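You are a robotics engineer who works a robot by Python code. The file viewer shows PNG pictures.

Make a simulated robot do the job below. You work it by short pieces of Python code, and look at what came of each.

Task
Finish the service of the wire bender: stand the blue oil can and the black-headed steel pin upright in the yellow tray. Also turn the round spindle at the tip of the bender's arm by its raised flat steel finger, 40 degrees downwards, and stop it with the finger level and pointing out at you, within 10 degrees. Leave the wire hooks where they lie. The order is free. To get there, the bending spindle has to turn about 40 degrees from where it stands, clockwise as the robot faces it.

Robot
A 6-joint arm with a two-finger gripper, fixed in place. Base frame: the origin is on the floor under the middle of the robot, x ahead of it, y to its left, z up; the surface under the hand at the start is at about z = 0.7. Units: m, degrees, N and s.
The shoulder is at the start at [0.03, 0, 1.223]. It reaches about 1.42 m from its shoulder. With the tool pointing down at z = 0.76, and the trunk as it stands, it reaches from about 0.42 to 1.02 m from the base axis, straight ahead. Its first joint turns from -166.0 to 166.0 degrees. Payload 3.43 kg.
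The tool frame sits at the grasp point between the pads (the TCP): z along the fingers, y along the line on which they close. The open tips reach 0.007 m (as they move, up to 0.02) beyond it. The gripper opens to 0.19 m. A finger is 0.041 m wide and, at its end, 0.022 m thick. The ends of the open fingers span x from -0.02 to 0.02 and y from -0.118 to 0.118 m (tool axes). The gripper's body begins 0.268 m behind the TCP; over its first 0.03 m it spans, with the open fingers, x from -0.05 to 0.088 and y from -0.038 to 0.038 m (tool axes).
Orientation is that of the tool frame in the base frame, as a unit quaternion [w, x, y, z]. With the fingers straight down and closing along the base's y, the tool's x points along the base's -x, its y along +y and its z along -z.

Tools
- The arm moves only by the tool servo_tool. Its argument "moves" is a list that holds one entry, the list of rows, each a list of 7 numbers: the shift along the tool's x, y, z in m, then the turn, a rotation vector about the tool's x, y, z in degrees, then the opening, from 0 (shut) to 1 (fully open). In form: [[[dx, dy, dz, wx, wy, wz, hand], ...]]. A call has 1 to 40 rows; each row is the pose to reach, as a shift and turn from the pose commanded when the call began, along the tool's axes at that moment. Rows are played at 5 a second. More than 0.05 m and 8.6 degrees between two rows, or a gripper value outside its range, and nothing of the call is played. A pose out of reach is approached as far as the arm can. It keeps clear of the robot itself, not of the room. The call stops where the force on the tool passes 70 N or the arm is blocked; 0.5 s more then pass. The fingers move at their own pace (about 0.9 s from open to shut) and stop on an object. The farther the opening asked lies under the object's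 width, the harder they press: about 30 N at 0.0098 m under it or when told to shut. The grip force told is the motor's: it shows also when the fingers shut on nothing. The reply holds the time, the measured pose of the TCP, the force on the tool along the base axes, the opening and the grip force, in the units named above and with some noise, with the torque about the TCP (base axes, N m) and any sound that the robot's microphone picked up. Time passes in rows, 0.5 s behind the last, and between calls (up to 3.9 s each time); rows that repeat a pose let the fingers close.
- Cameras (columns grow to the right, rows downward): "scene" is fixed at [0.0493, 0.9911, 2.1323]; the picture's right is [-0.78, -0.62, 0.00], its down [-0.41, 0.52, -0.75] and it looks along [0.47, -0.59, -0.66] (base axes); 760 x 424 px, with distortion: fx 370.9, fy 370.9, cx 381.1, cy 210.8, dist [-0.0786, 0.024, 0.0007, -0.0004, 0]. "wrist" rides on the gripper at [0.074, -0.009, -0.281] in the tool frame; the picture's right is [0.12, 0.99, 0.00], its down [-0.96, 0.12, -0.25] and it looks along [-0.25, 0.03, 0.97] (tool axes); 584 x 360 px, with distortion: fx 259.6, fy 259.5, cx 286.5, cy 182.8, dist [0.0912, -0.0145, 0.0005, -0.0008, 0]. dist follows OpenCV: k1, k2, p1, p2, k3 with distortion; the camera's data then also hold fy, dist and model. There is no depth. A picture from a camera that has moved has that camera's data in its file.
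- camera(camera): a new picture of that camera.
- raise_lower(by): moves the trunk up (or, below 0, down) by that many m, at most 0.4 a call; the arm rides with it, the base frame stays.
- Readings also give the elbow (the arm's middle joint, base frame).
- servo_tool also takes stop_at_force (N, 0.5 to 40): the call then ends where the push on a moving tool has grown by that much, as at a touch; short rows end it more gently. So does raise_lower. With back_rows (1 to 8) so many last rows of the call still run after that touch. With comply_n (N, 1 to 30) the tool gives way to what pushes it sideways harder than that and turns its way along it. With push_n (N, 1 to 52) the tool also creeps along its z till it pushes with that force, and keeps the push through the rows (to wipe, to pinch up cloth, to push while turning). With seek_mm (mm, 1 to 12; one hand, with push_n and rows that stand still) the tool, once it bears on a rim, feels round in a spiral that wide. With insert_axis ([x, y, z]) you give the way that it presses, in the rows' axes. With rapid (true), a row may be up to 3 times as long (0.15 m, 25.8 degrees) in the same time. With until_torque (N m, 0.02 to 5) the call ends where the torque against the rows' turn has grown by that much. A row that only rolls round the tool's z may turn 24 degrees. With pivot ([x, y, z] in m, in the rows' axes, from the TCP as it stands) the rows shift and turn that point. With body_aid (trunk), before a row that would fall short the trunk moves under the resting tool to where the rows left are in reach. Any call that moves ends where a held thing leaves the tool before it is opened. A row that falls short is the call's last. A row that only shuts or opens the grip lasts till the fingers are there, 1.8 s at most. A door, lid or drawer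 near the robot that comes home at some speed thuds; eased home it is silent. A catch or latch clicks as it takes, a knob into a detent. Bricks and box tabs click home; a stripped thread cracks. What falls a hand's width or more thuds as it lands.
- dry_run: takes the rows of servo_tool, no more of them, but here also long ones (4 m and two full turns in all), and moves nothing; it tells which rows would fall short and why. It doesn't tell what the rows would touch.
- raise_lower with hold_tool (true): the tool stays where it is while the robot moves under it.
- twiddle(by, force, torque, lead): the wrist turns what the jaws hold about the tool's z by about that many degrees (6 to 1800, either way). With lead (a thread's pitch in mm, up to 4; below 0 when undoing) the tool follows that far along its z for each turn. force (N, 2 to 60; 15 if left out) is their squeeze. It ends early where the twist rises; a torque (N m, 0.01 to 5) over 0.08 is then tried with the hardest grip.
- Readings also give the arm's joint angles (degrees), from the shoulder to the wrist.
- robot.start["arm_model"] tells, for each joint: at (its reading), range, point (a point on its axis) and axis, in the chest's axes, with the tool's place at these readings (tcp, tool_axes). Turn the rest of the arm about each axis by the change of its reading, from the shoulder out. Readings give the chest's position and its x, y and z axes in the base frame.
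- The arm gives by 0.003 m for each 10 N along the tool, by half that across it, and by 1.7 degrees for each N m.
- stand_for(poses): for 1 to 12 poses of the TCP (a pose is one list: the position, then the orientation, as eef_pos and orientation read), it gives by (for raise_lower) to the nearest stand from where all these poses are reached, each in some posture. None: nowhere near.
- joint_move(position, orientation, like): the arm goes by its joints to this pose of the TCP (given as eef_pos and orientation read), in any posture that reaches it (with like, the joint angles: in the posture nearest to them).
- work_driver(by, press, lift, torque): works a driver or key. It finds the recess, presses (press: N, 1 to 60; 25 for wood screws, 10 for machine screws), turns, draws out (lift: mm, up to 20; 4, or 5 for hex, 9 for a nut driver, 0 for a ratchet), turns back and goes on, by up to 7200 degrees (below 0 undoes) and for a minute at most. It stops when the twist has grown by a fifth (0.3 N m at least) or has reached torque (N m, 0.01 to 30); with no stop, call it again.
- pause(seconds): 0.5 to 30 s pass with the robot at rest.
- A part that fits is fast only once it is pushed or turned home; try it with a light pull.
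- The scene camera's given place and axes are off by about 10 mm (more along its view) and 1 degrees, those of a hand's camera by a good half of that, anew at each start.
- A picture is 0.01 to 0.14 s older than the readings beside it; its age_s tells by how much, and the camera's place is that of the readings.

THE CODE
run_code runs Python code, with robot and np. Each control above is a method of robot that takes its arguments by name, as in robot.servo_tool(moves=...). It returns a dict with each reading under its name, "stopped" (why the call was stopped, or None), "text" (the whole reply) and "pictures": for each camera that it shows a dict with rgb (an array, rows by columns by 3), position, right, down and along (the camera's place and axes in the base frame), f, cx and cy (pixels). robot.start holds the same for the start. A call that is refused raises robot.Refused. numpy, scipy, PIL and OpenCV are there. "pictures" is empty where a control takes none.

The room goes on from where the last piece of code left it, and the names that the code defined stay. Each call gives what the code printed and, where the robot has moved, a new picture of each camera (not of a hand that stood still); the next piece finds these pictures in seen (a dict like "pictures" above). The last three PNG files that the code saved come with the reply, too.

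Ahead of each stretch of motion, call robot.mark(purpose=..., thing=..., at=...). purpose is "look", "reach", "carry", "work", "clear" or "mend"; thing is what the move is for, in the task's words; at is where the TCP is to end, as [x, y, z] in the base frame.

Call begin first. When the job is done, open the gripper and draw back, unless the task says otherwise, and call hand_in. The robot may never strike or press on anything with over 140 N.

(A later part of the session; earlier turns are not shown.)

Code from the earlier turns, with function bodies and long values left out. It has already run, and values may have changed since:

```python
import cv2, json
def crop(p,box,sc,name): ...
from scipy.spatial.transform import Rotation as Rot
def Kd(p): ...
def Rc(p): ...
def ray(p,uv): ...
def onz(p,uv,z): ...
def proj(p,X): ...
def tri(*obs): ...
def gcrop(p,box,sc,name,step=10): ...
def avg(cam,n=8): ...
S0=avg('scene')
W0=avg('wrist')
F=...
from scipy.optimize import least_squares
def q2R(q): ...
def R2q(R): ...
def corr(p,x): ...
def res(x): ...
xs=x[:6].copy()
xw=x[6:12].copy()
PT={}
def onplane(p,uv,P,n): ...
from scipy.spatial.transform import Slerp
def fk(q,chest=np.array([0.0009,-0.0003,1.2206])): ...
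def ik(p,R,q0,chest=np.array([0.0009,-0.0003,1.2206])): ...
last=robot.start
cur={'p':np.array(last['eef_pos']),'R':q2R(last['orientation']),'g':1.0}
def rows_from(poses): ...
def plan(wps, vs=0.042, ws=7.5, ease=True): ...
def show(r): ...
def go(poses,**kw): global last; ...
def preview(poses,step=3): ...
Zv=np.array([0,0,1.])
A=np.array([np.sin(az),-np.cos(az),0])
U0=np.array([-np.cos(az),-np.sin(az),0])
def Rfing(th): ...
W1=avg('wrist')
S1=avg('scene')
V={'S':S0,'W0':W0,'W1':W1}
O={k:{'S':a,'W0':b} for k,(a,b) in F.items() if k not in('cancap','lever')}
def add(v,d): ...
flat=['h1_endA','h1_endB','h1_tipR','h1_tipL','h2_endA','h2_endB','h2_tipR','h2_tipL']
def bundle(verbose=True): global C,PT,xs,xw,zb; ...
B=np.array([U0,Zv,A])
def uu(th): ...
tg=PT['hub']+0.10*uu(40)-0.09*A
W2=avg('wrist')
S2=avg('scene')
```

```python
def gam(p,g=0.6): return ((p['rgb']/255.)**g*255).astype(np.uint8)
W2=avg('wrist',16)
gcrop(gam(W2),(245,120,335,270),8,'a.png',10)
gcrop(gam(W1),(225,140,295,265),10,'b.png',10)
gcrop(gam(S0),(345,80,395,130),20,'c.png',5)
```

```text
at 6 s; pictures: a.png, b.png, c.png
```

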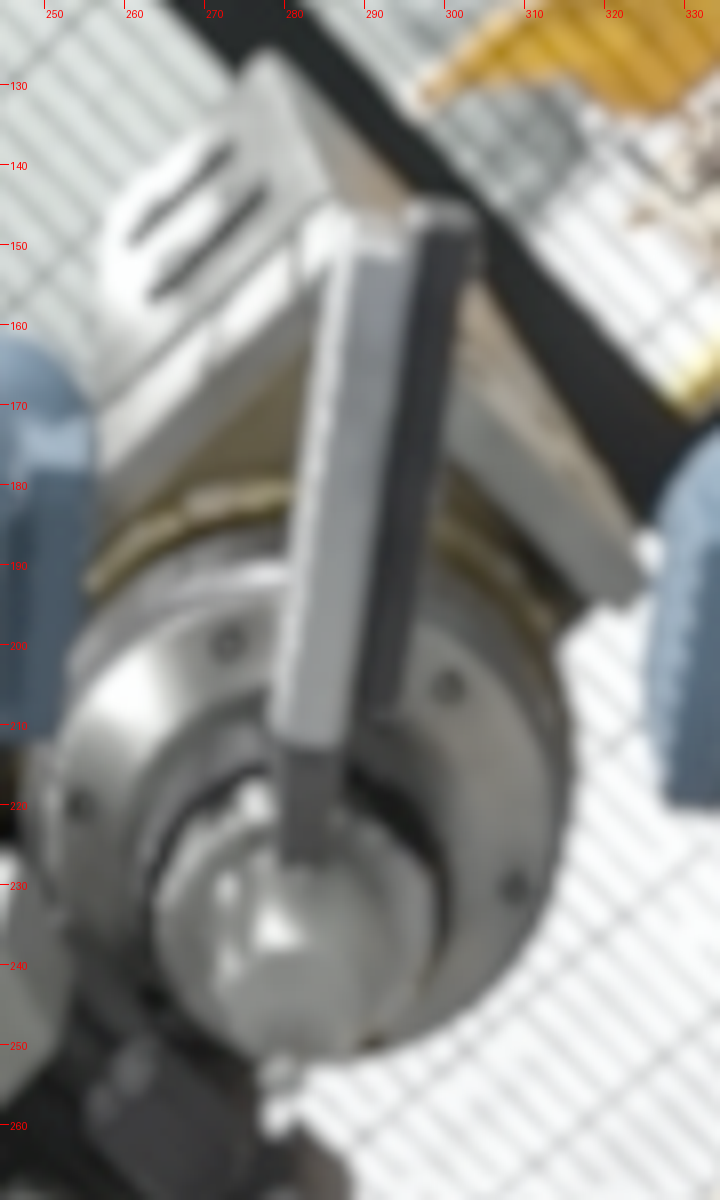

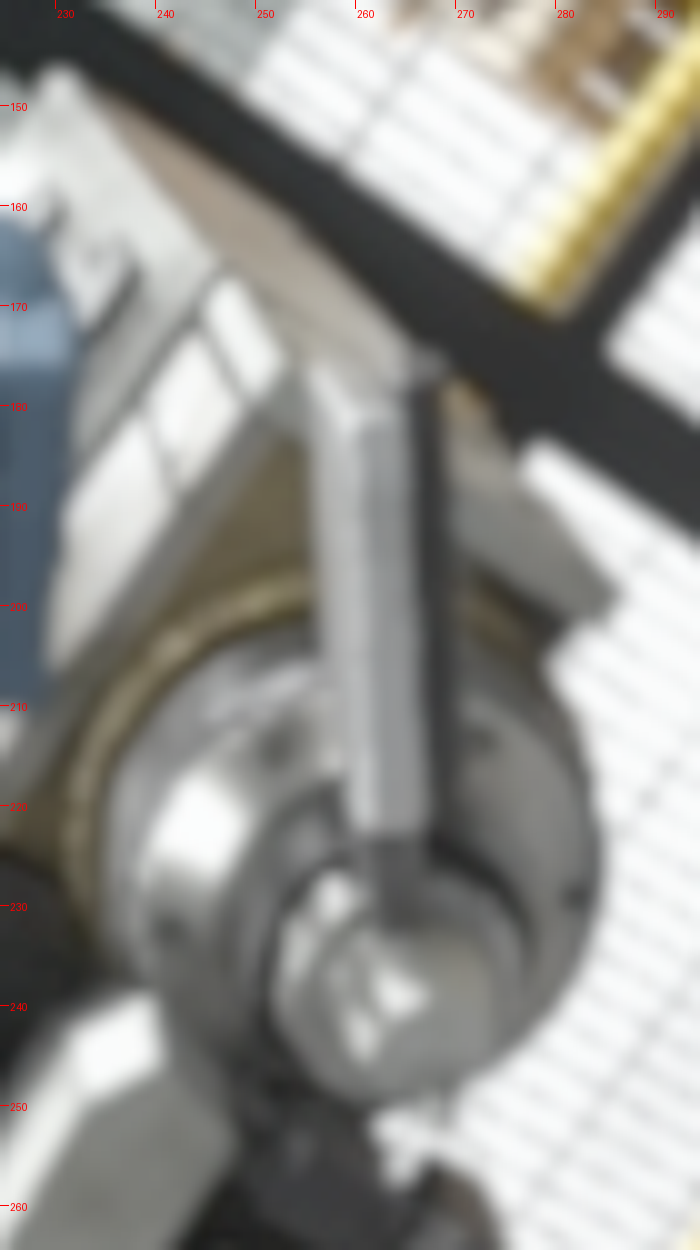

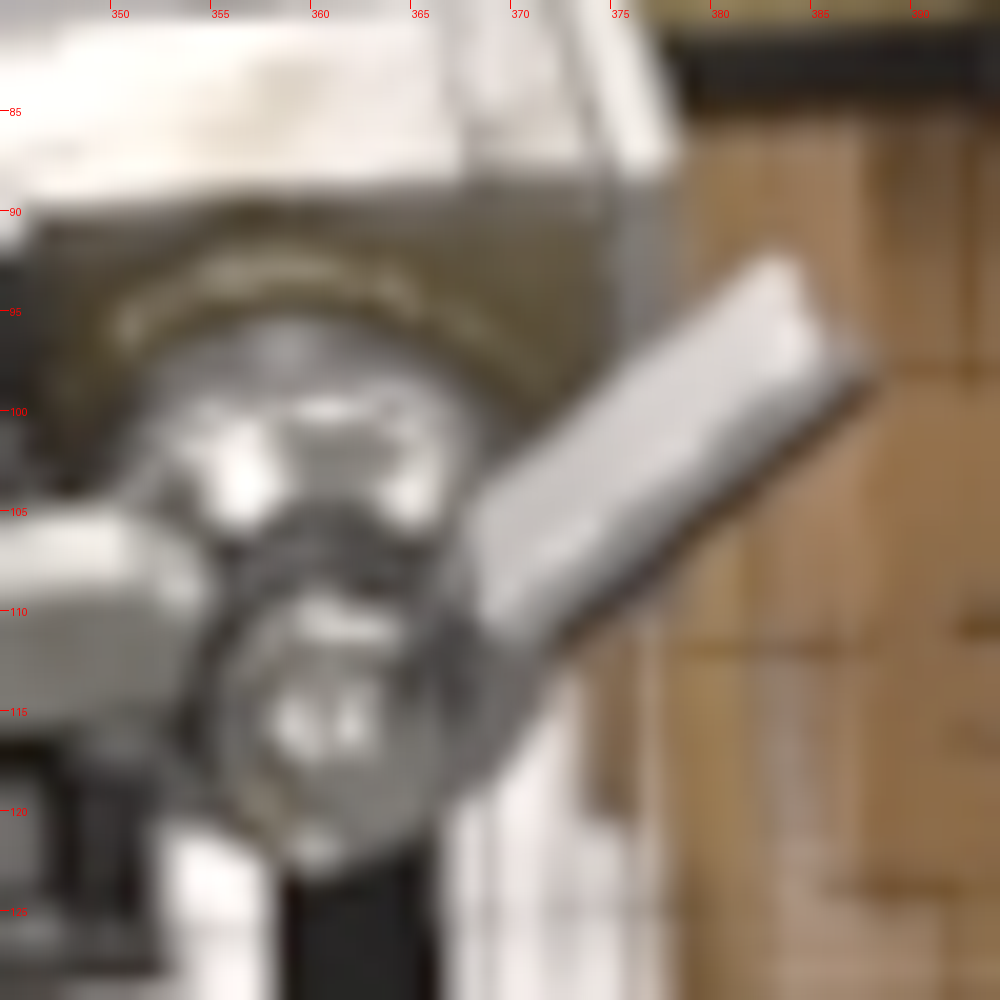

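```python
V['W2']=W2
add('W2',{'r1':(273,199.8),'r2':(300.7,205.3),'r3':(308.8,230.3),'r4':(254,220),'fTL':(288,151),'fTR':(296,151.5),'fBL':(279.3,212.5),'fBR':(287.5,213),'boxc':(278,125.5),'dT':(303.5,146.5),'boxlow':(326,192),'c5':(332.7,340.7),'ftipB':(285.8,145.5)})
add('W1',{'r1':(252,214.3),'r2':(272.5,213.3),'r3':(282,229),'r4':(241.5,232.5),'fTL':(260,180.7),'fTR':(265.5,180),'fBL':(261.5,223),'fBR':(267,222.7),'dT':(269,176.5),'boxlow':(286.8,199)})
add('S',{'fTL':(385.5,96.3),'fBL':(369,111.3),'dT':(388.5,98.2)})
O.pop('ftipF',None)
# far features, matched between the two wrist views
sift=cv2.SIFT_create(3000)
def match(a,b,sc=2):
    g=[cv2.resize(cv2.cvtColor(p['rgb'],cv2.COLOR_RGB2GRAY),None,fx=sc,fy=sc,interpolation=cv2.INTER_CUBIC) for p in(a,b)]
    (k1,d1),(k2,d2)=[sift.detectAndCompute(i,None) for i in g]
    m=cv2.BFMatcher().knnMatch(d1,d2,k=2);out=[]
    for x,y in m:
        if x.distance<0.65*y.distance: out.append(((np.array(k1[x.queryIdx].pt)+.25)/sc-.5,(np.array(k2[x.trainIdx].pt)+.25)/sc-.5))
    return out
def addmatches(va,vb,nmax=30,dmin=0.8,dmax=30):
    a,b=corr(V[va],xw),corr(V[vb],xw);n=0;used=[]
    for u1,u2 in match(a,b):
        X,e=tri((a,u1),(b,u2));d=(X-a['position'])@a['along']
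        if dmin<d<dmax and e[0]/d<0.005 and all(np.linalg.norm(u1-w)>12 for w in used) and n<nmax:
            O[f'm{va}{vb}{n}']={va:tuple(u1),vb:tuple(u2)};n+=1;used.append(u1)
    return n
print(addmatches('W1','W2'))
ks=['r1','r2','r3','r4','fTL','fTR','fBL','fBR','dT','ftipB','hub','boxc','hole1','hole2','pinfoot','spout','c5']
bundle(ks)
for k in ks[:12]: print(k,cur['R'].T@(PT[k]-cur['p']))
Pr=np.array([PT[k] for k in ks[:4]]); Lr=(Pr-cur['p'])@cur['R']
s=least_squares(lambda c:np.linalg.norm(Lr[:,:2]-c[:2],axis=1)-c[2],[-0.1,0,0.04]);print('ring centre',s.x,s.fun)
```

```text
27
[-0.0003  0.0063  0.0129] [-0.1749  0.7943  1.0402] [-0.0011 -0.0062  0.001 ] [ 0.1238 -0.1043  0.1246] zb 0.7106938421019076 cost 28.647452331992053
pinfoot [ 0.8834 -0.2618  0.7061] sd [ 6.3  5.8 11.5] {'S': 0.2, 'W0': 0.4, 'W1': 0.2}
spout [ 1.1647 -0.1319  0.8853] sd [8.8 4.3 9.5] {'S': 0.5, 'W0': 0.4, 'W1': 0.4}
hole1 [ 1.0425 -0.04    1.4122] sd [7.3 3.5 3.8] {'W1': 0.1, 'S': 0.2}
hole2 [ 1.0593 -0.0232  1.4108] sd [7.2 3.3 3.7] {'W1': 0.1, 'S': 0.3}
hub [ 1.0053 -0.1164  1.3719] sd [8.4 5.3 4.9] {'W1': 0.2, 'S': 0.4}
boxc [ 1.3128 -0.5534  1.4915] sd [11.9 10.8  4.1] {'W1': 0.1, 'S': 1.0, 'W2': 0.3}
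ftipB [ 0.9465 -0.2006  1.465 ] sd [6.7 5.6 3.2] {'W1': 0.3, 'S': 0.3, 'W2': 0.1}
c5 [ 1.4871 -0.2093  0.8284] sd [13.   6.1 10.6] {'W1': 0.8, 'S': 0.1, 'W2': 0.5}
r1 [ 1.0318 -0.1701  1.4102] sd [14.8  8.8  5. ] {'W2': 0.0, 'W1': 0.0}
r2 [ 1.0132 -0.1901  1.37  ] sd [18.7 12.5  7.8] {'W2': 0.1, 'W1': 0.1}
r3 [ 1.0252 -0.1738  1.3275] sd [26.2 16.  12.9] {'W2': 0.1, 'W1': 0.1}
r4 [ 1.056  -0.1303  1.4088] sd [14.4  6.9  4.8] {'W2': 0.0, 'W1': 0.0}
fTL [ 0.9237 -0.1779  1.4602] sd [7.5 6.  3.3] {'W2': 0.4, 'W1': 0.4, 'S': 0.8}
fTR [ 0.9173 -0.1818  1.4523] sd [9.3 7.8 3.6] {'W2': 0.3, 'W1': 0.4}
fBL [ 0.9667 -0.1243  1.4066] sd [7.5 4.7 3.8] {'W2': 0.2, 'W1': 0.7, 'S': 0.8}
fBR [ 0.9723 -0.136   1.3942] sd [15.3  9.1  6.2] {'W2': 0.3, 'W1': 0.5}
dT [ 0.9146 -0.1946  1.4493] sd [7.3 6.5 3.5] {'W2': 0.4, 'W1': 0.6, 'S': 0.5}
r1 [-0.0586 -0.0172  0.1437]
r2 [-0.0636  0.0311  0.1448]
r3 [-0.1062  0.0509  0.1417]
r4 [-0.0943 -0.0452  0.1327]
fTL [ 0.0363 -0.0028  0.0728]
fTR [0.0368 0.0079 0.071 ]
fBL [-0.0506 -0.0056  0.0653]
fBR [-0.0552  0.0066  0.0775]
dT [0.0432 0.0173 0.0782]
ftipB [ 0.0393 -0.0065  0.105 ]
hub [-0.0981 -0.0002  0.087 ]
boxc [ 0.049  -0.033   0.6134]
ring centre [-0.1028  0.0025  0.0485] [-0.0001  0.0001 -0.      0.    ]
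at 6 s; pictures: none, as the robot has not moved
```

```python
print(proj(C['W2'],[cur['p']+cur['R']@np.array(v) for v in [(0,-0.04,0),(0,0.04,0),(0.02,-0.04,0),(0.02,0.04,0),(-0.02,-0.04,0),(-0.02,0.04,0)]]))
AX=cur['p']+cur['R']@np.array([-0.101,0.0015,0.088])
tg=cur['p']+cur['R']@np.array([0.006,0.007,0.088])
robot.mark(purpose='reach',thing="the spindle's flat steel finger",at=list(tg))
pl=plan([(tg,Rfing(39),0.30)],vs=0.025)
r=go(pl)
W3=avg('wrist');S3=avg('scene')
gcrop(gam(W3),(210,110,370,310),5,'b.png',10)
gcrop(gam(S3),(325,75,425,150),11,'c.png',5)
```

```text
[[252.0315 187.33  ]
 [323.1312 195.1289]
 [253.5437 169.7991]
 [325.8263 177.8878]
 [250.5389 204.3037]
 [320.5485 211.8316]]
t: 8.3
eef_pos: [0.9454, -0.1772, 1.4343]
orientation: [-0.036, 0.474, -0.526, 0.706]
wrist_force: [-0.2, -0.8, 1.1]
torque: [0.02, 0.0, -0.02]
opening: 0.0567
gripper_force: 0.1
joint angles: [-10.6, 26.9, 0.0, 108.5, -116.0, 66.6, 11.9]
elbow: [0.3224, 0.0542, 1.7097]
joints allow a turn about the tool's z of: [160.0, -180.0]
trunk travel left (down, up): [-0.2, 0.24]
chest position: [0.0012, 0.0007, 1.221]
chest axes: [[1.0, 0.0, -0.0009], [0.0, 1.0, 0.0], [0.0009, 0.0, 1.0]]
at 8 s; pictures: scene, wrist, b.png, c.png
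```

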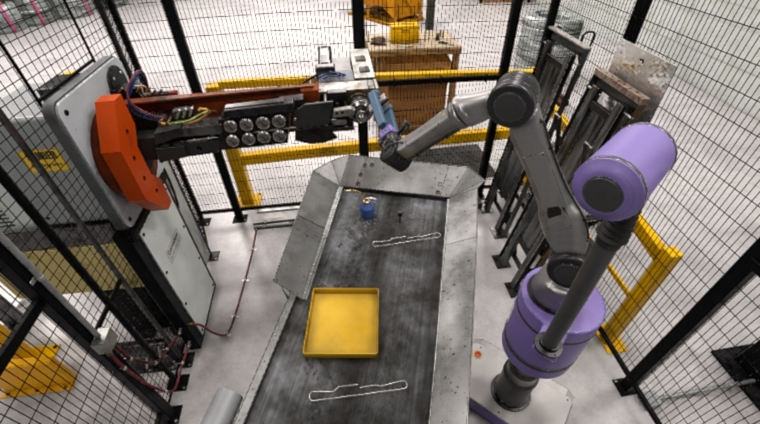

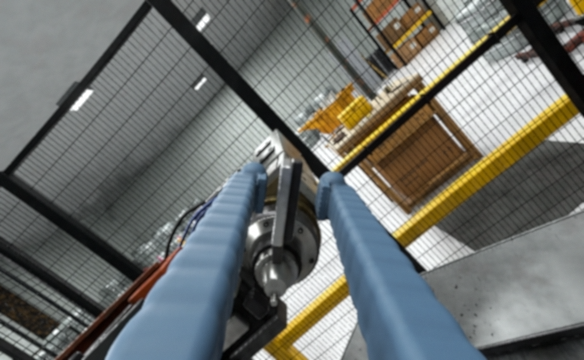

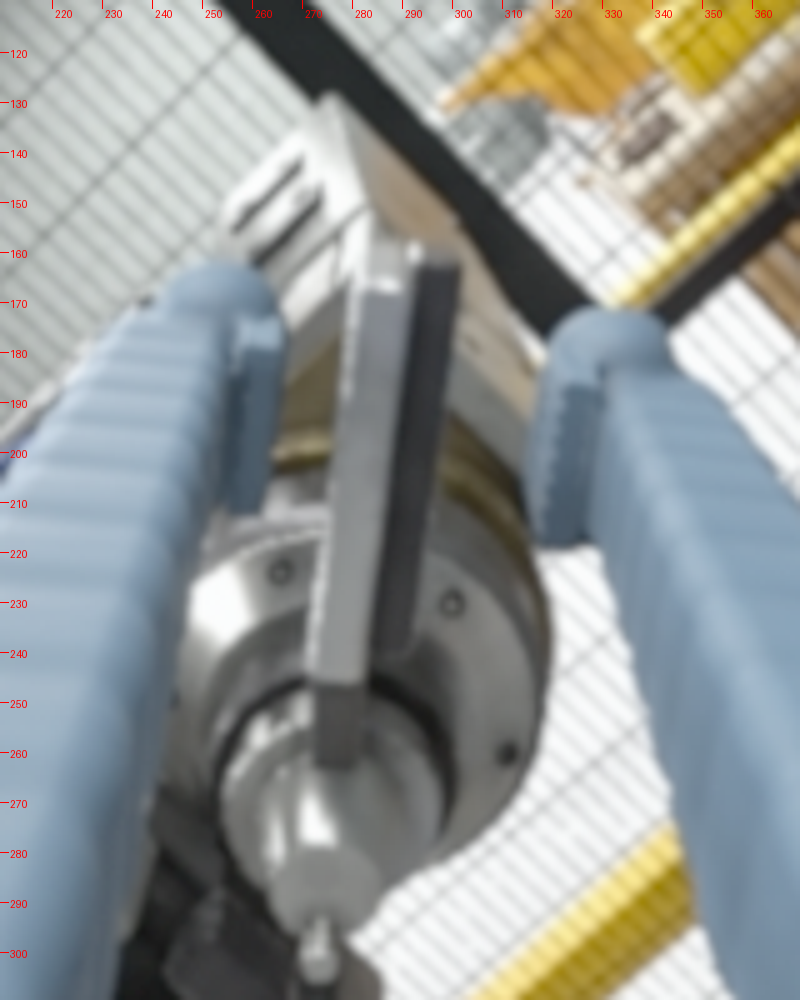

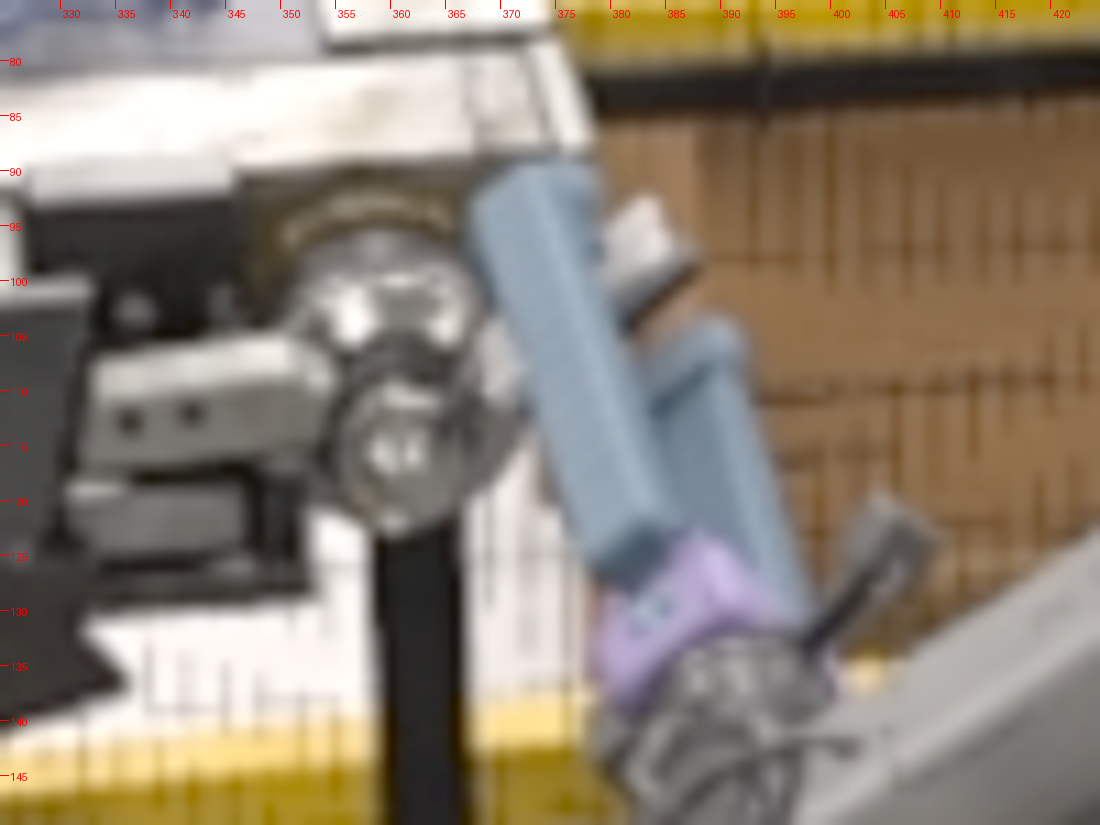

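```python
V['W3']=W3
add('W3',{'r1':(265.8,223.8),'r2':(300,230.2),'r3':(311.3,260.3),'fTL':(282,167),'fTR':(292.3,167.5),'fBL':(272,246),'fBR':(282.7,246.3),'boxc':(276,127.5),'dT':(302,161.5)})
print(addmatches('W2','W3',20))
Wref=dict(W0); Rt=q2R(robot.start['orientation']); pt=np.array(robot.start['eef_pos'])
def tool2px(X,xw_): return proj(corr(W0,xw_),np.atleast_2d(X)@Rt.T+pt)
import inspect
def padres(xw_):
    a=tool2px([[0.02,0,0],[-0.02,0,0]],xw_); 
    u=np.interp(195,a[:,1],a[:,0]); return [(u-290.3)/0.5]
def bundle(verbose=True):
    global C,PT,xs,xw,zb
    keys=[k for k in O if len(O[k])>1]; wv=[v for v in V if v!='S']; n0=13+6*len(wv)
    def cams(x):
        c={'S':corr(V['S'],x[:6])}
        for j,v in enumerate(wv): c[v]=corr(V[v],x[6:12]+x[13+6*j:19+6*j])
        return c
    IDX={v:[i for i,k in enumerate(keys) if v in O[k]] for v in V}; UV={v:np.array([O[keys[i]][v] for i in IDX[v]]) for v in V}
    def res(x):
        c=cams(x);r=[];X=x[n0:].reshape(-1,3)
        for v in V:
            if IDX[v]: r+=list(((proj(c[v],X[IDX[v]])-UV[v])/0.6).ravel())
        for i,k in enumerate(keys):
            if k in flat: r.append((X[i,2]-x[12])/0.002)
            if k=='foot': r.append((X[i,2]-0.01)/0.01)
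        r+=list((proj(c['S'],[[0.5092,0.0418+0.106,1.577],[0.5092,0.0418-0.106,1.577]])-[[430.5,133.5],[466.3,107]]).ravel()/2)
        r+=list(x[:3]/[0.007,0.007,0.012])+list(x[3:6]/np.radians(0.8))+list(x[6:9]/0.004)+list(x[9:12]/np.radians(0.45))+padres(x[6:12])
        for j in range(len(wv)): r+=list(x[13+6*j:16+6*j]/0.0008)+list(x[16+6*j:19+6*j]/np.radians(0.12))
        return np.array(r)
    x0=np.r_[xs,xw,0.71,np.zeros(6*len(wv)),np.concatenate([PT[k] if k in PT else tri(*[(corr(V[v],xs if v=='S' else xw),uv) for v,uv in O[k].items()])[0] for k in keys])]
    s=least_squares(res,x0,loss='soft_l1',x_scale='jac',max_nfev=60);x=s.x
    C=cams(x);xs=x[:6].copy();xw=x[6:12].copy();zb=x[12]
    print(x[:3],np.degrees(x[3:6]),x[6:9],np.degrees(x[9:12]),'zb',zb,'cost',s.cost)
    cov=np.linalg.pinv(s.jac.T@s.jac);sd=np.sqrt(np.diag(cov))
    PT={k:x[n0+3*i:n0+3*i+3] for i,k in enumerate(keys)}
    for i,k in enumerate(keys):
        if verbose is True or k in verbose: print(k,PT[k],'sd',np.round(sd[n0+3*i:n0+3*i+3]*1e3,1),{v:round(float(np.linalg.norm(proj(C[v],PT[k])[0]-uv)),1) for v,uv in O[k].items()})
bundle(ks)
for k in ks[:12]: print(k,cur['R'].T@(PT[k]-cur['p']))
Pr=np.array([PT[k] for k in ks[:4]]); Lr=(Pr-cur['p'])@cur['R']
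s=least_squares(lambda c:np.linalg.norm(Lr[:,:2]-c[:2],axis=1)-c[2],[-0.1,0,0.04]);print('ring centre',s.x,s.fun)
d=(PT['fTL']+PT['fTR']-PT['fBL']-PT['fBR']);print('finger elev',np.degrees(np.arcsin(d[2]/np.linalg.norm(d))),'az',np.degrees(np.arctan2(d[1],d[0])))
```

```text
20
[-0.0001  0.0057  0.0091] [-0.1829  0.7444  1.0286] [-0.0057 -0.0066  0.0014] [0.0698 0.0123 0.0939] zb 0.7074750742483238 cost 38.42628482678528
pinfoot [ 0.8857 -0.2628  0.7041] sd [ 6.1  5.8 11.5] {'S': 0.2, 'W0': 0.4, 'W1': 0.3}
spout [ 1.1679 -0.1325  0.8838] sd [8.7 4.6 9.7] {'S': 0.5, 'W0': 0.6, 'W1': 0.5}
hole1 [ 1.0434 -0.0389  1.4145] sd [7.2 3.3 3.5] {'W1': 0.2, 'S': 0.4}
hole2 [ 1.0603 -0.0222  1.413 ] sd [7.1 3.  3.4] {'W1': 0.2, 'S': 0.4}
hub [ 1.0056 -0.1147  1.3746] sd [8.2 5.  4.5] {'W1': 0.1, 'S': 0.2}
boxc [ 1.3135 -0.5533  1.4932] sd [11.1  9.9  3.5] {'W1': 0.3, 'S': 1.1, 'W2': 0.3, 'W3': 0.8}
ftipB [ 0.9457 -0.1973  1.468 ] sd [6.4 5.  2.7] {'W1': 0.3, 'S': 0.3, 'W2': 0.1}
c5 [ 1.4917 -0.2101  0.8264] sd [12.9  6.  10.7] {'W1': 0.8, 'S': 0.2, 'W2': 0.5}
r1 [ 1.0287 -0.1662  1.4138] sd [9.6 5.1 3.5] {'W2': 0.0, 'W1': 0.1, 'W3': 0.1}
r2 [ 1.0071 -0.1837  1.3755] sd [10.9  6.6  4.8] {'W2': 0.2, 'W1': 0.1, 'W3': 0.1}
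r3 [ 1.021  -0.1694  1.3324] sd [10.1  5.6  5.4] {'W2': 0.2, 'W1': 0.2, 'W3': 0.2}
r4 [ 1.0546 -0.1278  1.4119] sd [13.9  6.5  4.4] {'W2': 0.0, 'W1': 0.0}
fTL [ 0.923  -0.1745  1.4632] sd [6.9 5.  2.6] {'W2': 0.4, 'W1': 0.5, 'S': 0.9, 'W3': 0.1}
fTR [ 0.9169 -0.1787  1.4556] sd [8.9 6.9 2.9] {'W2': 0.3, 'W1': 0.6, 'W3': 0.1}
fBL [ 0.9686 -0.1235  1.4091] sd [6.  3.1 2.9] {'W2': 0.3, 'W1': 0.5, 'S': 1.1, 'W3': 0.1}
fBR [ 0.9703 -0.1327  1.398 ] sd [8.1 4.2 3.7] {'W2': 0.3, 'W1': 0.4, 'W3': 0.0}
dT [ 0.9139 -0.1909  1.4523] sd [6.7 5.5 2.8] {'W2': 0.5, 'W1': 0.4, 'S': 0.4, 'W3': 0.1}
r1 [-0.0633 -0.0263  0.0508]
r2 [-0.0659  0.0209  0.0478]
r3 [-0.1085  0.0419  0.0476]
r4 [-0.0998 -0.0534  0.0419]
fTL [ 0.0305 -0.0139 -0.0181]
fTR [ 0.0314 -0.0034 -0.0195]
fBL [-0.0566 -0.0148 -0.0219]
fBR [-0.0595 -0.0029 -0.0142]
dT [ 0.0377  0.0059 -0.0129]
ftipB [ 0.0335 -0.0176  0.0141]
hub [-0.1035 -0.0084 -0.002 ]
boxc [ 0.0429 -0.0424  0.5258]
ring centre [-0.1061 -0.0057  0.0479] [-0.0004  0.0004 -0.0002  0.0002]
finger elev 38.87265320931014 az -135.59666545768354
at 8 s; pictures: none, as the robot has not moved
```

```python
AX=cur['p']+cur['R']@np.array([-0.106,-0.0065,0.0])
tg=cur['p']+cur['R']@np.array([0,-0.0033,0.0])
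r=go([(tg,cur['R'],0.2),(tg,cur['R'],0.06)])
W4=avg('wrist')
gcrop(gam(W4),(210,110,370,310),5,'b.png',10)
```

```text
t: 8.9
eef_pos: [0.9478, -0.176, 1.4381]
orientation: [-0.039, 0.472, -0.527, 0.706]
wrist_force: [3.2, -0.2, 2.2]
torque: [0.14, -0.13, 0.01]
opening: 0.0212
gripper_force: 26.9
joint angles: [-10.7, 26.8, 0.0, 108.0, -115.8, 66.5, 11.6]
elbow: [0.3201, 0.0541, 1.7097]
joints allow a turn about the tool's z of: [160.0, -180.0]
trunk travel left (down, up): [-0.2, 0.24]
chest position: [0.0012, 0.0008, 1.221]
chest axes: [[1.0, 0.0, -0.0009], [0.0, 1.0, -0.0001], [0.0009, 0.0001, 1.0]]
at 9 s; pictures: scene, wrist, b.png
```

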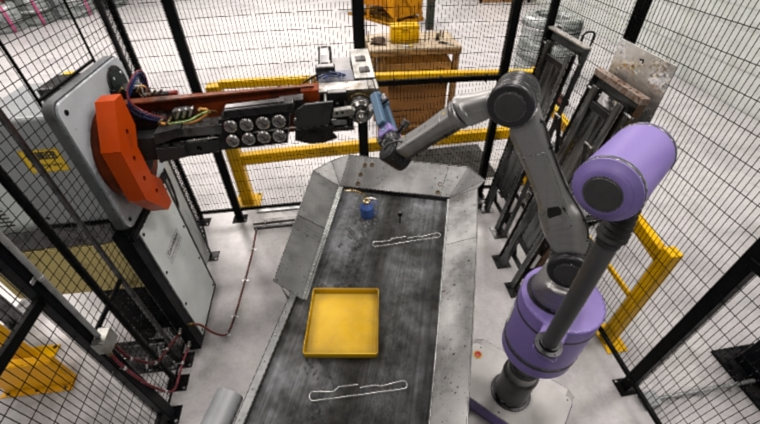

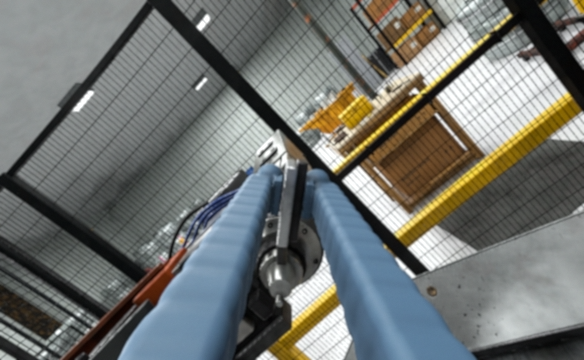

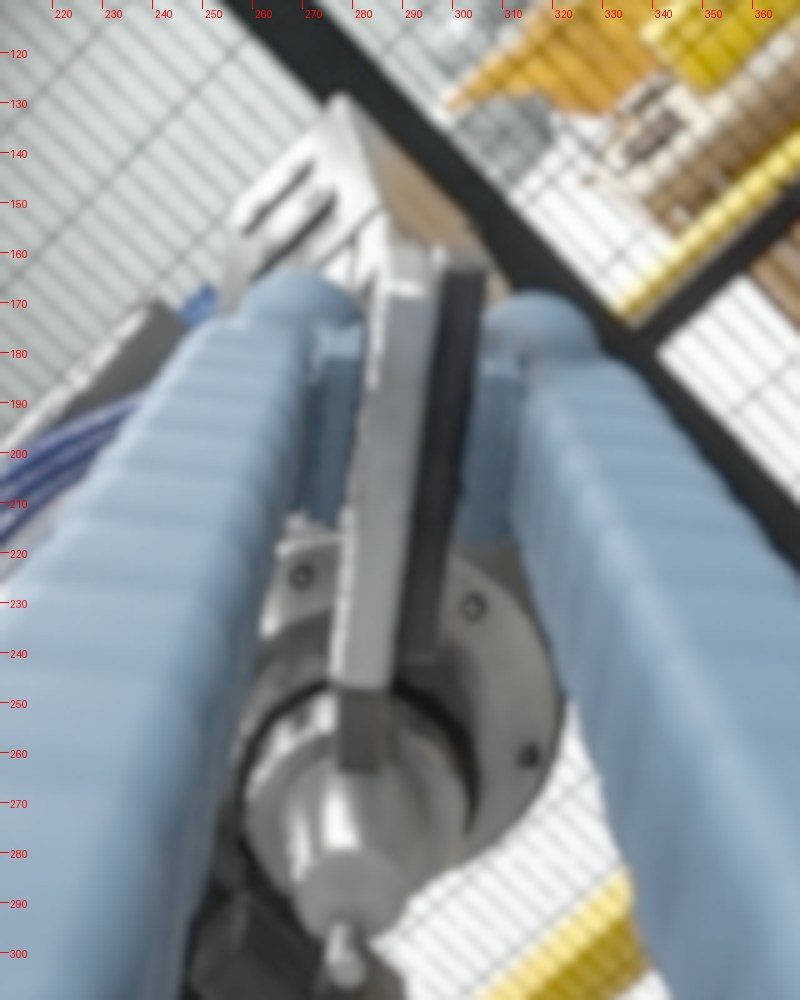

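```python
p0,R0=cur['p'].copy(),cur['R'].copy()
def arc(a):
    Q=Rot.from_rotvec(A*np.radians(a)).as_matrix(); return (AX+Q@(p0-AX),Q@R0,0.06)
angs=np.r_[1.5,np.linspace(4,37.5,14),39.5]
robot.mark(purpose='work',thing="the spindle's flat steel finger",at=list(arc(39.5)[0]))
r=go([arc(a) for a in angs],stop_at_force=35)
W5=avg('wrist');S5=avg('scene')
gcrop(gam(W5),(210,110,370,310),5,'b.png',10)
gcrop(gam(S5),(325,75,425,150),11,'c.png',5)
print(np.degrees(np.arcsin(q2R(r['orientation'])[2,0])))
```

```text
t: 12.5
eef_pos: [0.9327, -0.1917, 1.3738]
orientation: [-0.273, 0.269, -0.647, 0.659]
wrist_force: [1.2, -1.6, 8.9]
torque: [-0.36, -0.24, 0.01]
opening: 0.0208
gripper_force: 26.6
joint angles: [-9.5, 30.5, 0.0, 113.7, -120.6, 70.8, 59.8]
elbow: [0.3498, 0.0555, 1.6926]
joints allow a turn about the tool's z of: [110.0, -230.0]
trunk travel left (down, up): [-0.2, 0.24]
chest position: [0.0009, 0.0004, 1.2213]
chest axes: [[1.0, 0.0, -0.0004], [0.0, 1.0, 0.0], [0.0004, 0.0, 1.0]]
0.0733547558581905
at 13 s; pictures: scene, wrist, b.png, c.png
```

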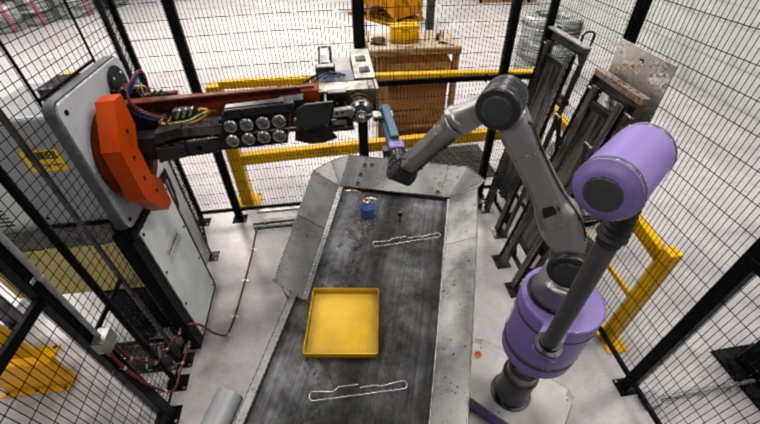

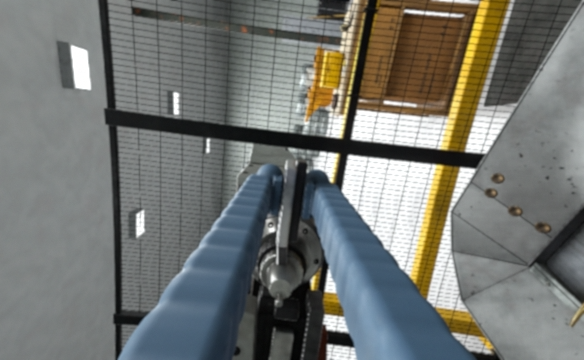

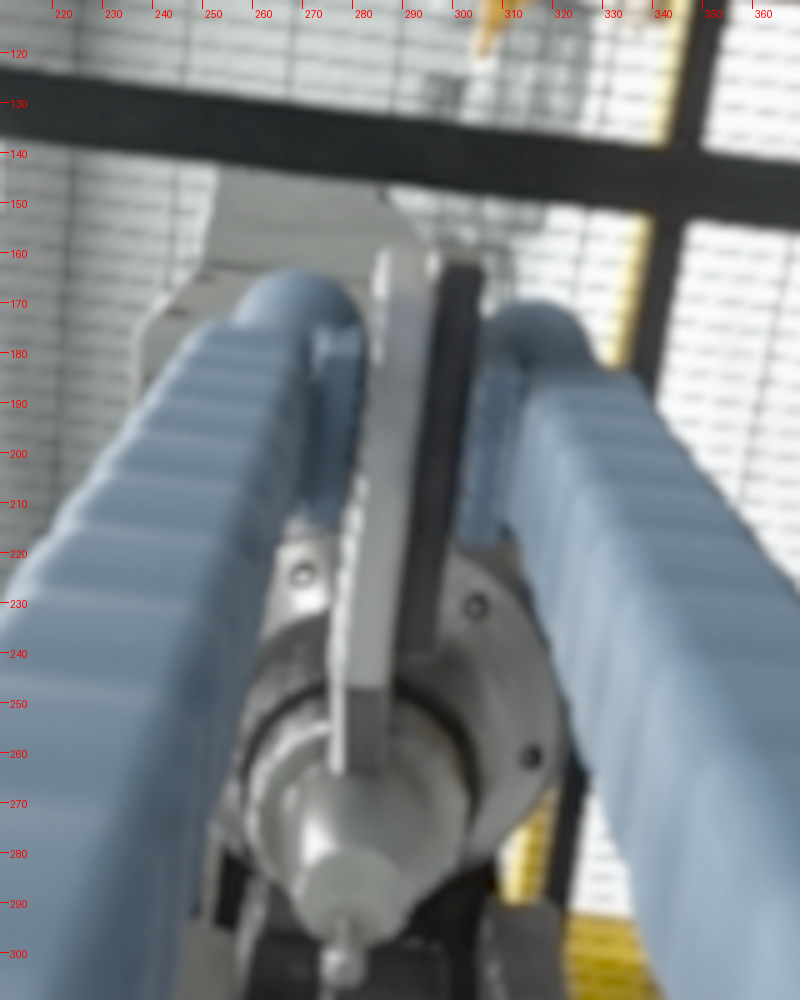

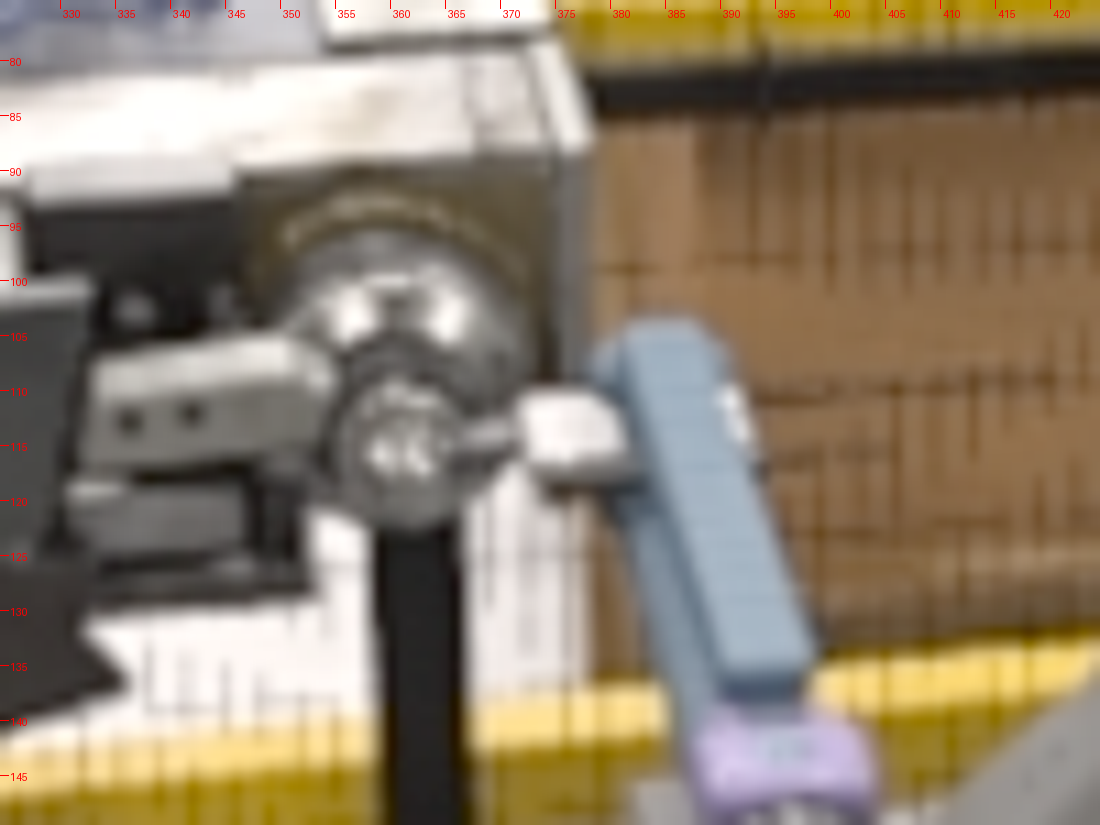

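```python
for k in ['boxlow','boxc2','boxc','trayA','trayB','trayC','h1_tipL','h1_tipR']: print(k,PT[k],B@(PT[k]-PT['hub']))
for k,(a,b) in {'cap':((366,200.3),(218.6,257.5)),'lever':((376,198.5),(210,249)),'shoulder':((366.2,206.5),(220.3,252.5)),'base':((366.8,214.6),(222.5,246.8))}.items(): print(k,tri((C['S'],a),(C['W0'],b)))
HUB=PT['hub'].copy()
boxes=[((0,-0.02,-0.025),(0.145,0.01,0.02)),((-0.06,-0.06,-0.07),(0.06,0.06,0.1)),((-0.25,-0.10,0.07),(0.10,0.13,0.56)),((-1.1,-0.17,-0.11),(-0.04,0.13,0.2))]
def dbender(X):
    L=(np.atleast_2d(X)-HUB)@B.T
    return np.min([np.linalg.norm(np.maximum(np.maximum(np.array(a)-L,L-np.array(b)),0),axis=1) for a,b in boxes],0)
def clear(poses,step=2):
    q=np.array(last['joint angles'],float);ch=np.array(last['chest position'])
    for i,(p,R,g) in enumerate(poses):
        q,c=ik(p,R,q,ch);pts=fk(q,ch)[2];t=np.linspace(0,1,12)[:,None]
        fa=min(dbender(pts[4]+t*(pts[5]-pts[4])).min()-0.07,dbender(pts[3]+t*(pts[4]-pts[3])).min()-0.08)
        hb=dbender(pts[5]+t*(p-0.26*R[:,2]-pts[5])).min()-0.065
        w=g*0.095+0.012
        fi=min(dbender(p+s*w*R[:,1]+t*(-0.27*R[:,2]+s*(0.02-w)*R[:,1])).min() for s in(1,-1))-0.022
        cam=dbender(p+R@[0.08,0,-0.29])[0]-0.03
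        if i%step==0 or i==len(poses)-1: print(i,p,np.round(q),round(c,2),'wrist',pts[5].round(2),'gap fore/hand/fing/cam',np.round([fa,hb,fi,cam],3))
    print(robot.dry_run(moves=[rows_from(poses)])['text'])
def Rtilt(azd,t):
    a=np.radians(azd);t=np.radians(t);h=np.array([np.cos(a),np.sin(a),0]);z=h*np.sin(t)-Zv*np.cos(t);y=np.array([-h[1],h[0],0]);return np.array([np.cross(y,z),y,z]).T
CAN=np.array([1.064,-0.192,0.755]);Rcan=Rtilt(38,35)
pre=CAN-0.17*Rcan[:,2]
back=cur['p']-0.075*A
Rmid=Slerp([0,1],Rot.from_matrix([cur['R'],Rcan]))(0.5).as_matrix()
g0=cur['g'];cur['g']=0.3
pl=plan([(back,cur['R'],0.3),([0.86,-0.17,1.12],Rmid,0.55),(pre,Rcan,0.75),(CAN,Rcan,0.7)]);cur['g']=g0
clear(pl)
```

```text
boxlow [ 1.0073 -0.2441  1.3499] [ 0.0903 -0.0247  0.0927]
boxc2 [ 1.0224 -0.2573  1.4478] [0.089  0.0732 0.1127]
boxc [ 1.3135 -0.5533  1.4932] [0.0924 0.1186 0.5278]
trayA [0.6892 0.1864 0.74  ] [ 0.0108 -0.6346 -0.4367]
trayB [0.9238 0.3667 0.7416] [-0.2825 -0.6331 -0.3982]
trayC [0.5003 0.4379 0.7419] [-0.0334 -0.6327 -0.748 ]
h1_tipL [ 0.9048 -0.0393  0.7079] [ 0.018  -0.6667 -0.1246]
h1_tipR [ 0.6567 -0.3147  0.7073] [ 0.3882 -0.6673 -0.1053]
cap (array([ 1.064 , -0.1953,  0.817 ]), [0.0016543459448922423, 0.0016543459448926272])
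lever (array([ 1.0229, -0.2324,  0.8255]), [0.002074819205630453, 0.0020748192056305953])
shoulder (array([ 1.0688, -0.2003,  0.7663]), [0.0014889071442340236, 0.0014889071442335511])
base (array([ 1.074, -0.206,  0.7  ]), [0.0006600647631848628, 0.0006600647631849757])
0 [ 0.9215 -0.1788  1.3674] [ -11.   30.    0.  115. -119.   71.   60.] 0.0 wrist [0.63 0.11 1.37] gap fore/hand/fing/cam [0.28  0.144 0.001 0.235]
2 [ 0.8777 -0.1376  1.3664] [ -15.   27.    0.  120. -115.   72.   61.] 0.0 wrist [0.58 0.15 1.38] gap fore/hand/fing/cam [0.338 0.204 0.024 0.291]
4 [ 0.8678 -0.1431  1.3148] [ -12.   21.    0.  122. -113.   56.   62.] 0.0 wrist [0.56 0.12 1.42] gap fore/hand/fing/cam [0.344 0.205 0.018 0.295]
6 [ 0.8626 -0.1527  1.2347] [  -7.   21.   -0.  124. -117.   43.   68.] 0.0 wrist [0.56 0.06 1.41] gap fore/hand/fing/cam [0.327 0.195 0.053 0.29 ]
8 [ 0.8603 -0.1639  1.1548] [   0.   23.   -0.  125. -128.   30.   79.] 0.0 wrist [0.56 0.   1.39] gap fore/hand/fing/cam [0.299 0.181 0.111 0.274]
10 [ 0.8669 -0.1821  1.0793] [  10.   27.   -0.  121. -156.   14.  104.] 0.0 wrist [ 0.59 -0.09  1.37] gap fore/hand/fing/cam [0.247 0.162 0.156 0.253]
12 [ 0.902  -0.2127  1.0135] [  18.   35.   -0.  109. -265.   10.  210.] 0.0 wrist [ 0.65 -0.2   1.34] gap fore/hand/fing/cam [0.168 0.131 0.163 0.234]
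14 [ 0.9474 -0.2404  0.9528] [  24.   46.   -0.   92. -302.   26.  248.] 0.0 wrist [ 0.73 -0.31  1.3 ] gap fore/hand/fing/cam [0.134 0.131 0.181 0.254]
16 [ 0.9914 -0.2518  0.8866] [  27.   60.   -0.   71. -312.   44.  261.] 0.0 wrist [ 0.8  -0.4   1.23] gap fore/hand/fing/cam [0.16  0.162 0.209 0.278]
18 [ 1.0291 -0.232   0.8185] [  25.   67.   -0.   64. -311.   43.  262.] 0.0 wrist [ 0.84 -0.38  1.16] gap fore/hand/fing/cam [0.149 0.168 0.241 0.299]
20 [ 1.0583 -0.1996  0.7655] [  22.   72.   -0.   59. -311.   41.  264.] 0.0 wrist [ 0.87 -0.35  1.11] gap fore/hand/fing/cam [0.143 0.167 0.276 0.322]
21 [ 1.064 -0.192  0.755] [  22.   73.   -0.   58. -311.   41.  264.] 0.0 wrist [ 0.88 -0.34  1.09] gap fore/hand/fing/cam [0.143 0.169 0.284 0.328]
would fall short: row 12, 13, 14, 15, 16, 17 (row 12: joint 4 at its end (1 is at the shoulder); short by 0.021 m and 4.0 degrees; another posture of the arm reaches the last pose; with body_aid the robot looks for a place from which the rows are in reach)
at 13 s; pictures: scene, wrist
```

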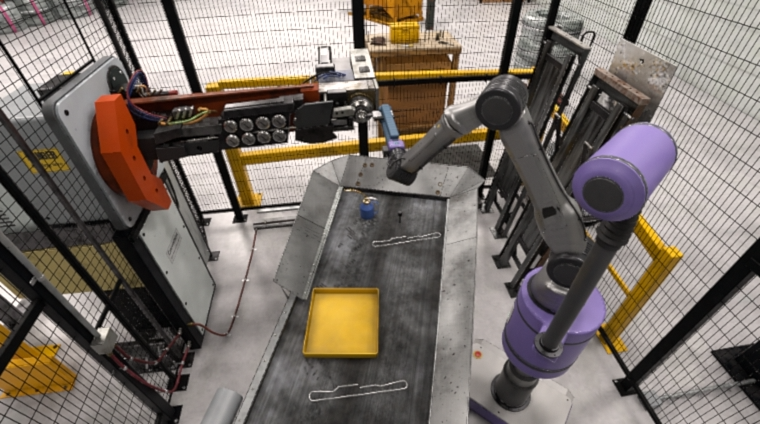

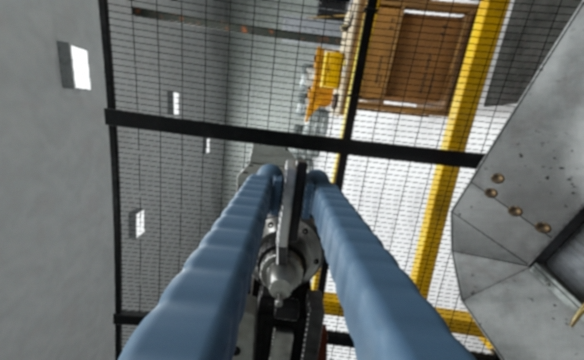

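```python
CAN=np.array([1.067,-0.198,0.755]);Rcan=Rtilt(38,32)
pre=CAN-0.17*Rcan[:,2]
back=cur['p']-0.085*A
ch=np.array(last['chest position'])
qa=ik(back,cur['R'],np.array(last['joint angles']),ch)[0]; qb=ik(pre,Rcan,np.array([27,60,0,71,48,44,-99.]),ch)[0]
print(qa,qb)
for t in (0.25,0.5,0.75):
    p,R,_=fk(qa+(qb-qa)*t,ch);print(t,p,R[:,2])
Rv=Rtilt(42,0)
Rm1=Slerp([0,1],Rot.from_matrix([cur['R'],Rv]))(0.82).as_matrix()
g0=cur['g'];cur['g']=0.3
pl=plan([(back,cur['R'],0.3),([0.79,-0.17,1.07],Rm1,0.55),(pre,Rcan,0.75)]);cur['g']=g0
clear(pl,1)
```

```text
[ -16.5005   27.6895   -0.      120.026  -114.6448   75.2235   61.4345] [ 26.1588  59.3215   0.      67.8907  41.6421  45.8455 -92.0476]
0.25 [ 0.7489 -0.3004  1.1639] [ 0.1367 -0.8879 -0.4393]
0.5 [ 0.6829 -0.2704  0.9724] [-0.2256 -0.5006 -0.8358]
0.75 [ 0.7881 -0.1942  0.8744] [-0.0821  0.0602 -0.9948]
0 [ 0.9216 -0.1783  1.3674] [ -11.   30.   -0.  115. -119.   71.   60.] 0.0 wrist [0.63 0.12 1.37] gap fore/hand/fing/cam [0.281 0.144 0.001 0.235]
1 [ 0.9012 -0.1552  1.3674] [ -13.   29.    0.  117. -117.   73.   61.] 0.0 wrist [0.61 0.14 1.37] gap fore/hand/fing/cam [0.308 0.174 0.009 0.262]
2 [ 0.8715 -0.1304  1.3674] [ -17.   27.    0.  120. -114.   75.   61.] 0.0 wrist [0.58 0.16 1.37] gap fore/hand/fing/cam [0.345 0.211 0.026 0.299]
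3 [ 0.8575 -0.131   1.3608] [ -17.   23.    0.  120. -108.   67.   55.] 0.0 wrist [0.57 0.16 1.42] gap fore/hand/fing/cam [0.354 0.221 0.037 0.309]
4 [ 0.8444 -0.1327  1.344 ] [ -16.   20.    0.  119. -102.   60.   48.] 0.0 wrist [0.56 0.15 1.45] gap fore/hand/fing/cam [0.355 0.225 0.042 0.314]
5 [ 0.8325 -0.1352  1.3189] [-14.  18.   0. 118. -94.  53.  42.] 0.0 wrist [0.56 0.14 1.48] gap fore/hand/fing/cam [0.349 0.223 0.043 0.314]
6 [ 0.8219 -0.1386  1.2873] [-12.  17.   0. 116. -86.  47.  34.] 0.0 wrist [0.57 0.12 1.49] gap fore/hand/fing/cam [0.337 0.217 0.046 0.309]
7 [ 0.8126 -0.1426  1.2512] [-10.  17.   0. 115. -77.  42.  25.] 0.0 wrist [0.58 0.09 1.5 ] gap fore/hand/fing/cam [0.318 0.206 0.065 0.299]
8 [ 0.8047 -0.1473  1.2125] [ -6.  18.   0. 113. -67.  38.  15.] 0.0 wrist [0.6  0.06 1.5 ] gap fore/hand/fing/cam [0.295 0.191 0.096 0.286]
9 [ 0.7984 -0.1525  1.1731] [ -3.  20.   0. 111. -54.  35.   2.] 0.0 wrist [0.62 0.03 1.5 ] gap fore/hand/fing/cam [0.262 0.173 0.117 0.266]
10 [ 0.7938 -0.1581  1.1349] [  1.  22.   0. 108. -41.  34. -12.] 0.0 wrist [ 0.65 -0.01  1.49] gap fore/hand/fing/cam [0.222 0.152 0.131 0.24 ]
11 [ 0.791  -0.164   1.0999] [  4.  26.   0. 104. -27.  36. -27.] 0.0 wrist [ 0.68 -0.05  1.48] gap fore/hand/fing/cam [0.18  0.131 0.136 0.212]
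12 [ 0.79   -0.1701  1.0696] [  7.  29.   0.  99. -16.  40. -39.] 0.0 wrist [ 0.71 -0.09  1.47] gap fore/hand/fing/cam [0.138 0.106 0.125 0.184]
13 [ 0.802  -0.181   1.0328] [ 12.  31.   0. 100.  -4.  34. -51.] 0.0 wrist [ 0.7  -0.14  1.43] gap fore/hand/fing/cam [0.128 0.1   0.128 0.188]
14 [ 0.8275 -0.1931  1.0031] [ 16.  35.   0.  98.   9.  31. -64.] 0.0 wrist [ 0.71 -0.19  1.4 ] gap fore/hand/fing/cam [0.105 0.089 0.128 0.192]
15 [ 0.858  -0.2052  0.9784] [ 19.  39.   0.  94.  20.  32. -74.] 0.0 wrist [ 0.73 -0.24  1.37] gap fore/hand/fing/cam [0.092 0.083 0.138 0.2  ]
16 [ 0.8908 -0.2172  0.9567] [ 21.  44.   0.  89.  28.  34. -82.] 0.0 wrist [ 0.75 -0.28  1.34] gap fore/hand/fing/cam [0.088 0.086 0.157 0.214]
17 [ 0.9247 -0.2291  0.9368] [ 23.  49.   0.  84.  34.  37. -88.] 0.0 wrist [ 0.77 -0.32  1.31] gap fore/hand/fing/cam [0.098 0.101 0.164 0.234]
18 [ 0.9593 -0.241   0.9181] [ 25.  54.   0.  77.  38.  41. -91.] 0.0 wrist [ 0.8  -0.35  1.28] gap fore/hand/fing/cam [0.116 0.12  0.17  0.241]
19 [ 0.9838 -0.2493  0.9054] [ 26.  57.   0.  71.  41.  44. -92.] 0.0 wrist [ 0.81 -0.38  1.26] gap fore/hand/fing/cam [0.128 0.132 0.18  0.248]
20 [ 0.996  -0.2535  0.8992] [ 26.  59.   0.  68.  42.  46. -92.] 0.0 wrist [ 0.82 -0.39  1.25] gap fore/hand/fing/cam [0.135 0.137 0.184 0.253]
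every row is in reach
at 13 s; pictures: scene, wrist
```

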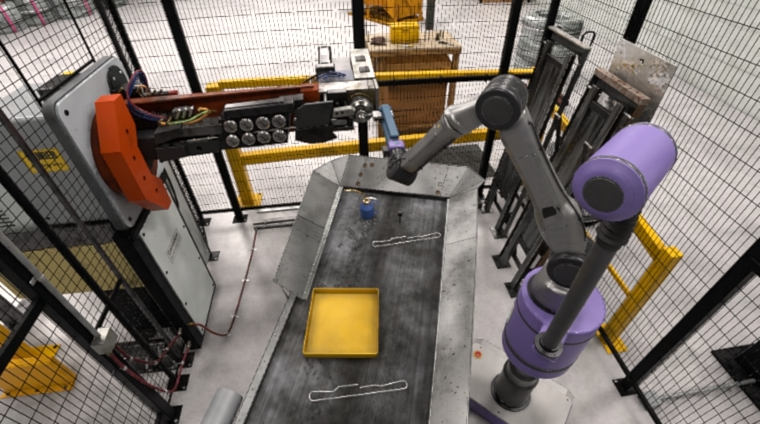

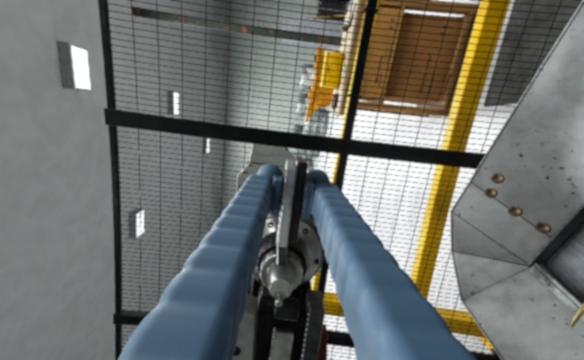

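```python
back=cur['p']-0.085*A
robot.mark(purpose='clear',thing="the spindle's flat steel finger",at=list(back))
p0,R0=cur['p'].copy(),cur['R'].copy()
r=go([(p0,R0,0.32),(p0-0.012*A,R0,0.34),(p0-0.042*A,R0,0.36),(p0-0.072*A,R0,0.38),(back,R0,0.4)])
W6=avg('wrist');S6=avg('scene')
gcrop(gam(W6),(210,110,370,310),5,'b.png',10)
gcrop(gam(S6),(325,75,425,150),11,'c.png',5)
```

```text
t: 15.9
eef_pos: [0.8717, -0.1317, 1.3674]
orientation: [0.274, -0.268, 0.653, -0.653]
wrist_force: [-0.2, -0.2, -0.3]
torque: [-0.01, 0.01, 0.03]
opening: 0.076
gripper_force: 0.1
joint angles: [-16.5, 27.5, 0.0, 120.3, -114.7, 75.4, 61.4]
elbow: [0.323, 0.0837, 1.7059]
joints allow a turn about the tool's z of: [110.0, -230.0]
trunk travel left (down, up): [-0.2, 0.24]
chest position: [0.0014, 0.0003, 1.2213]
chest axes: [[1.0, 0.0, -0.0008], [0.0, 1.0, 0.0001], [0.0008, -0.0001, 1.0]]
at 16 s; pictures: scene, wrist, b.png, c.png
```

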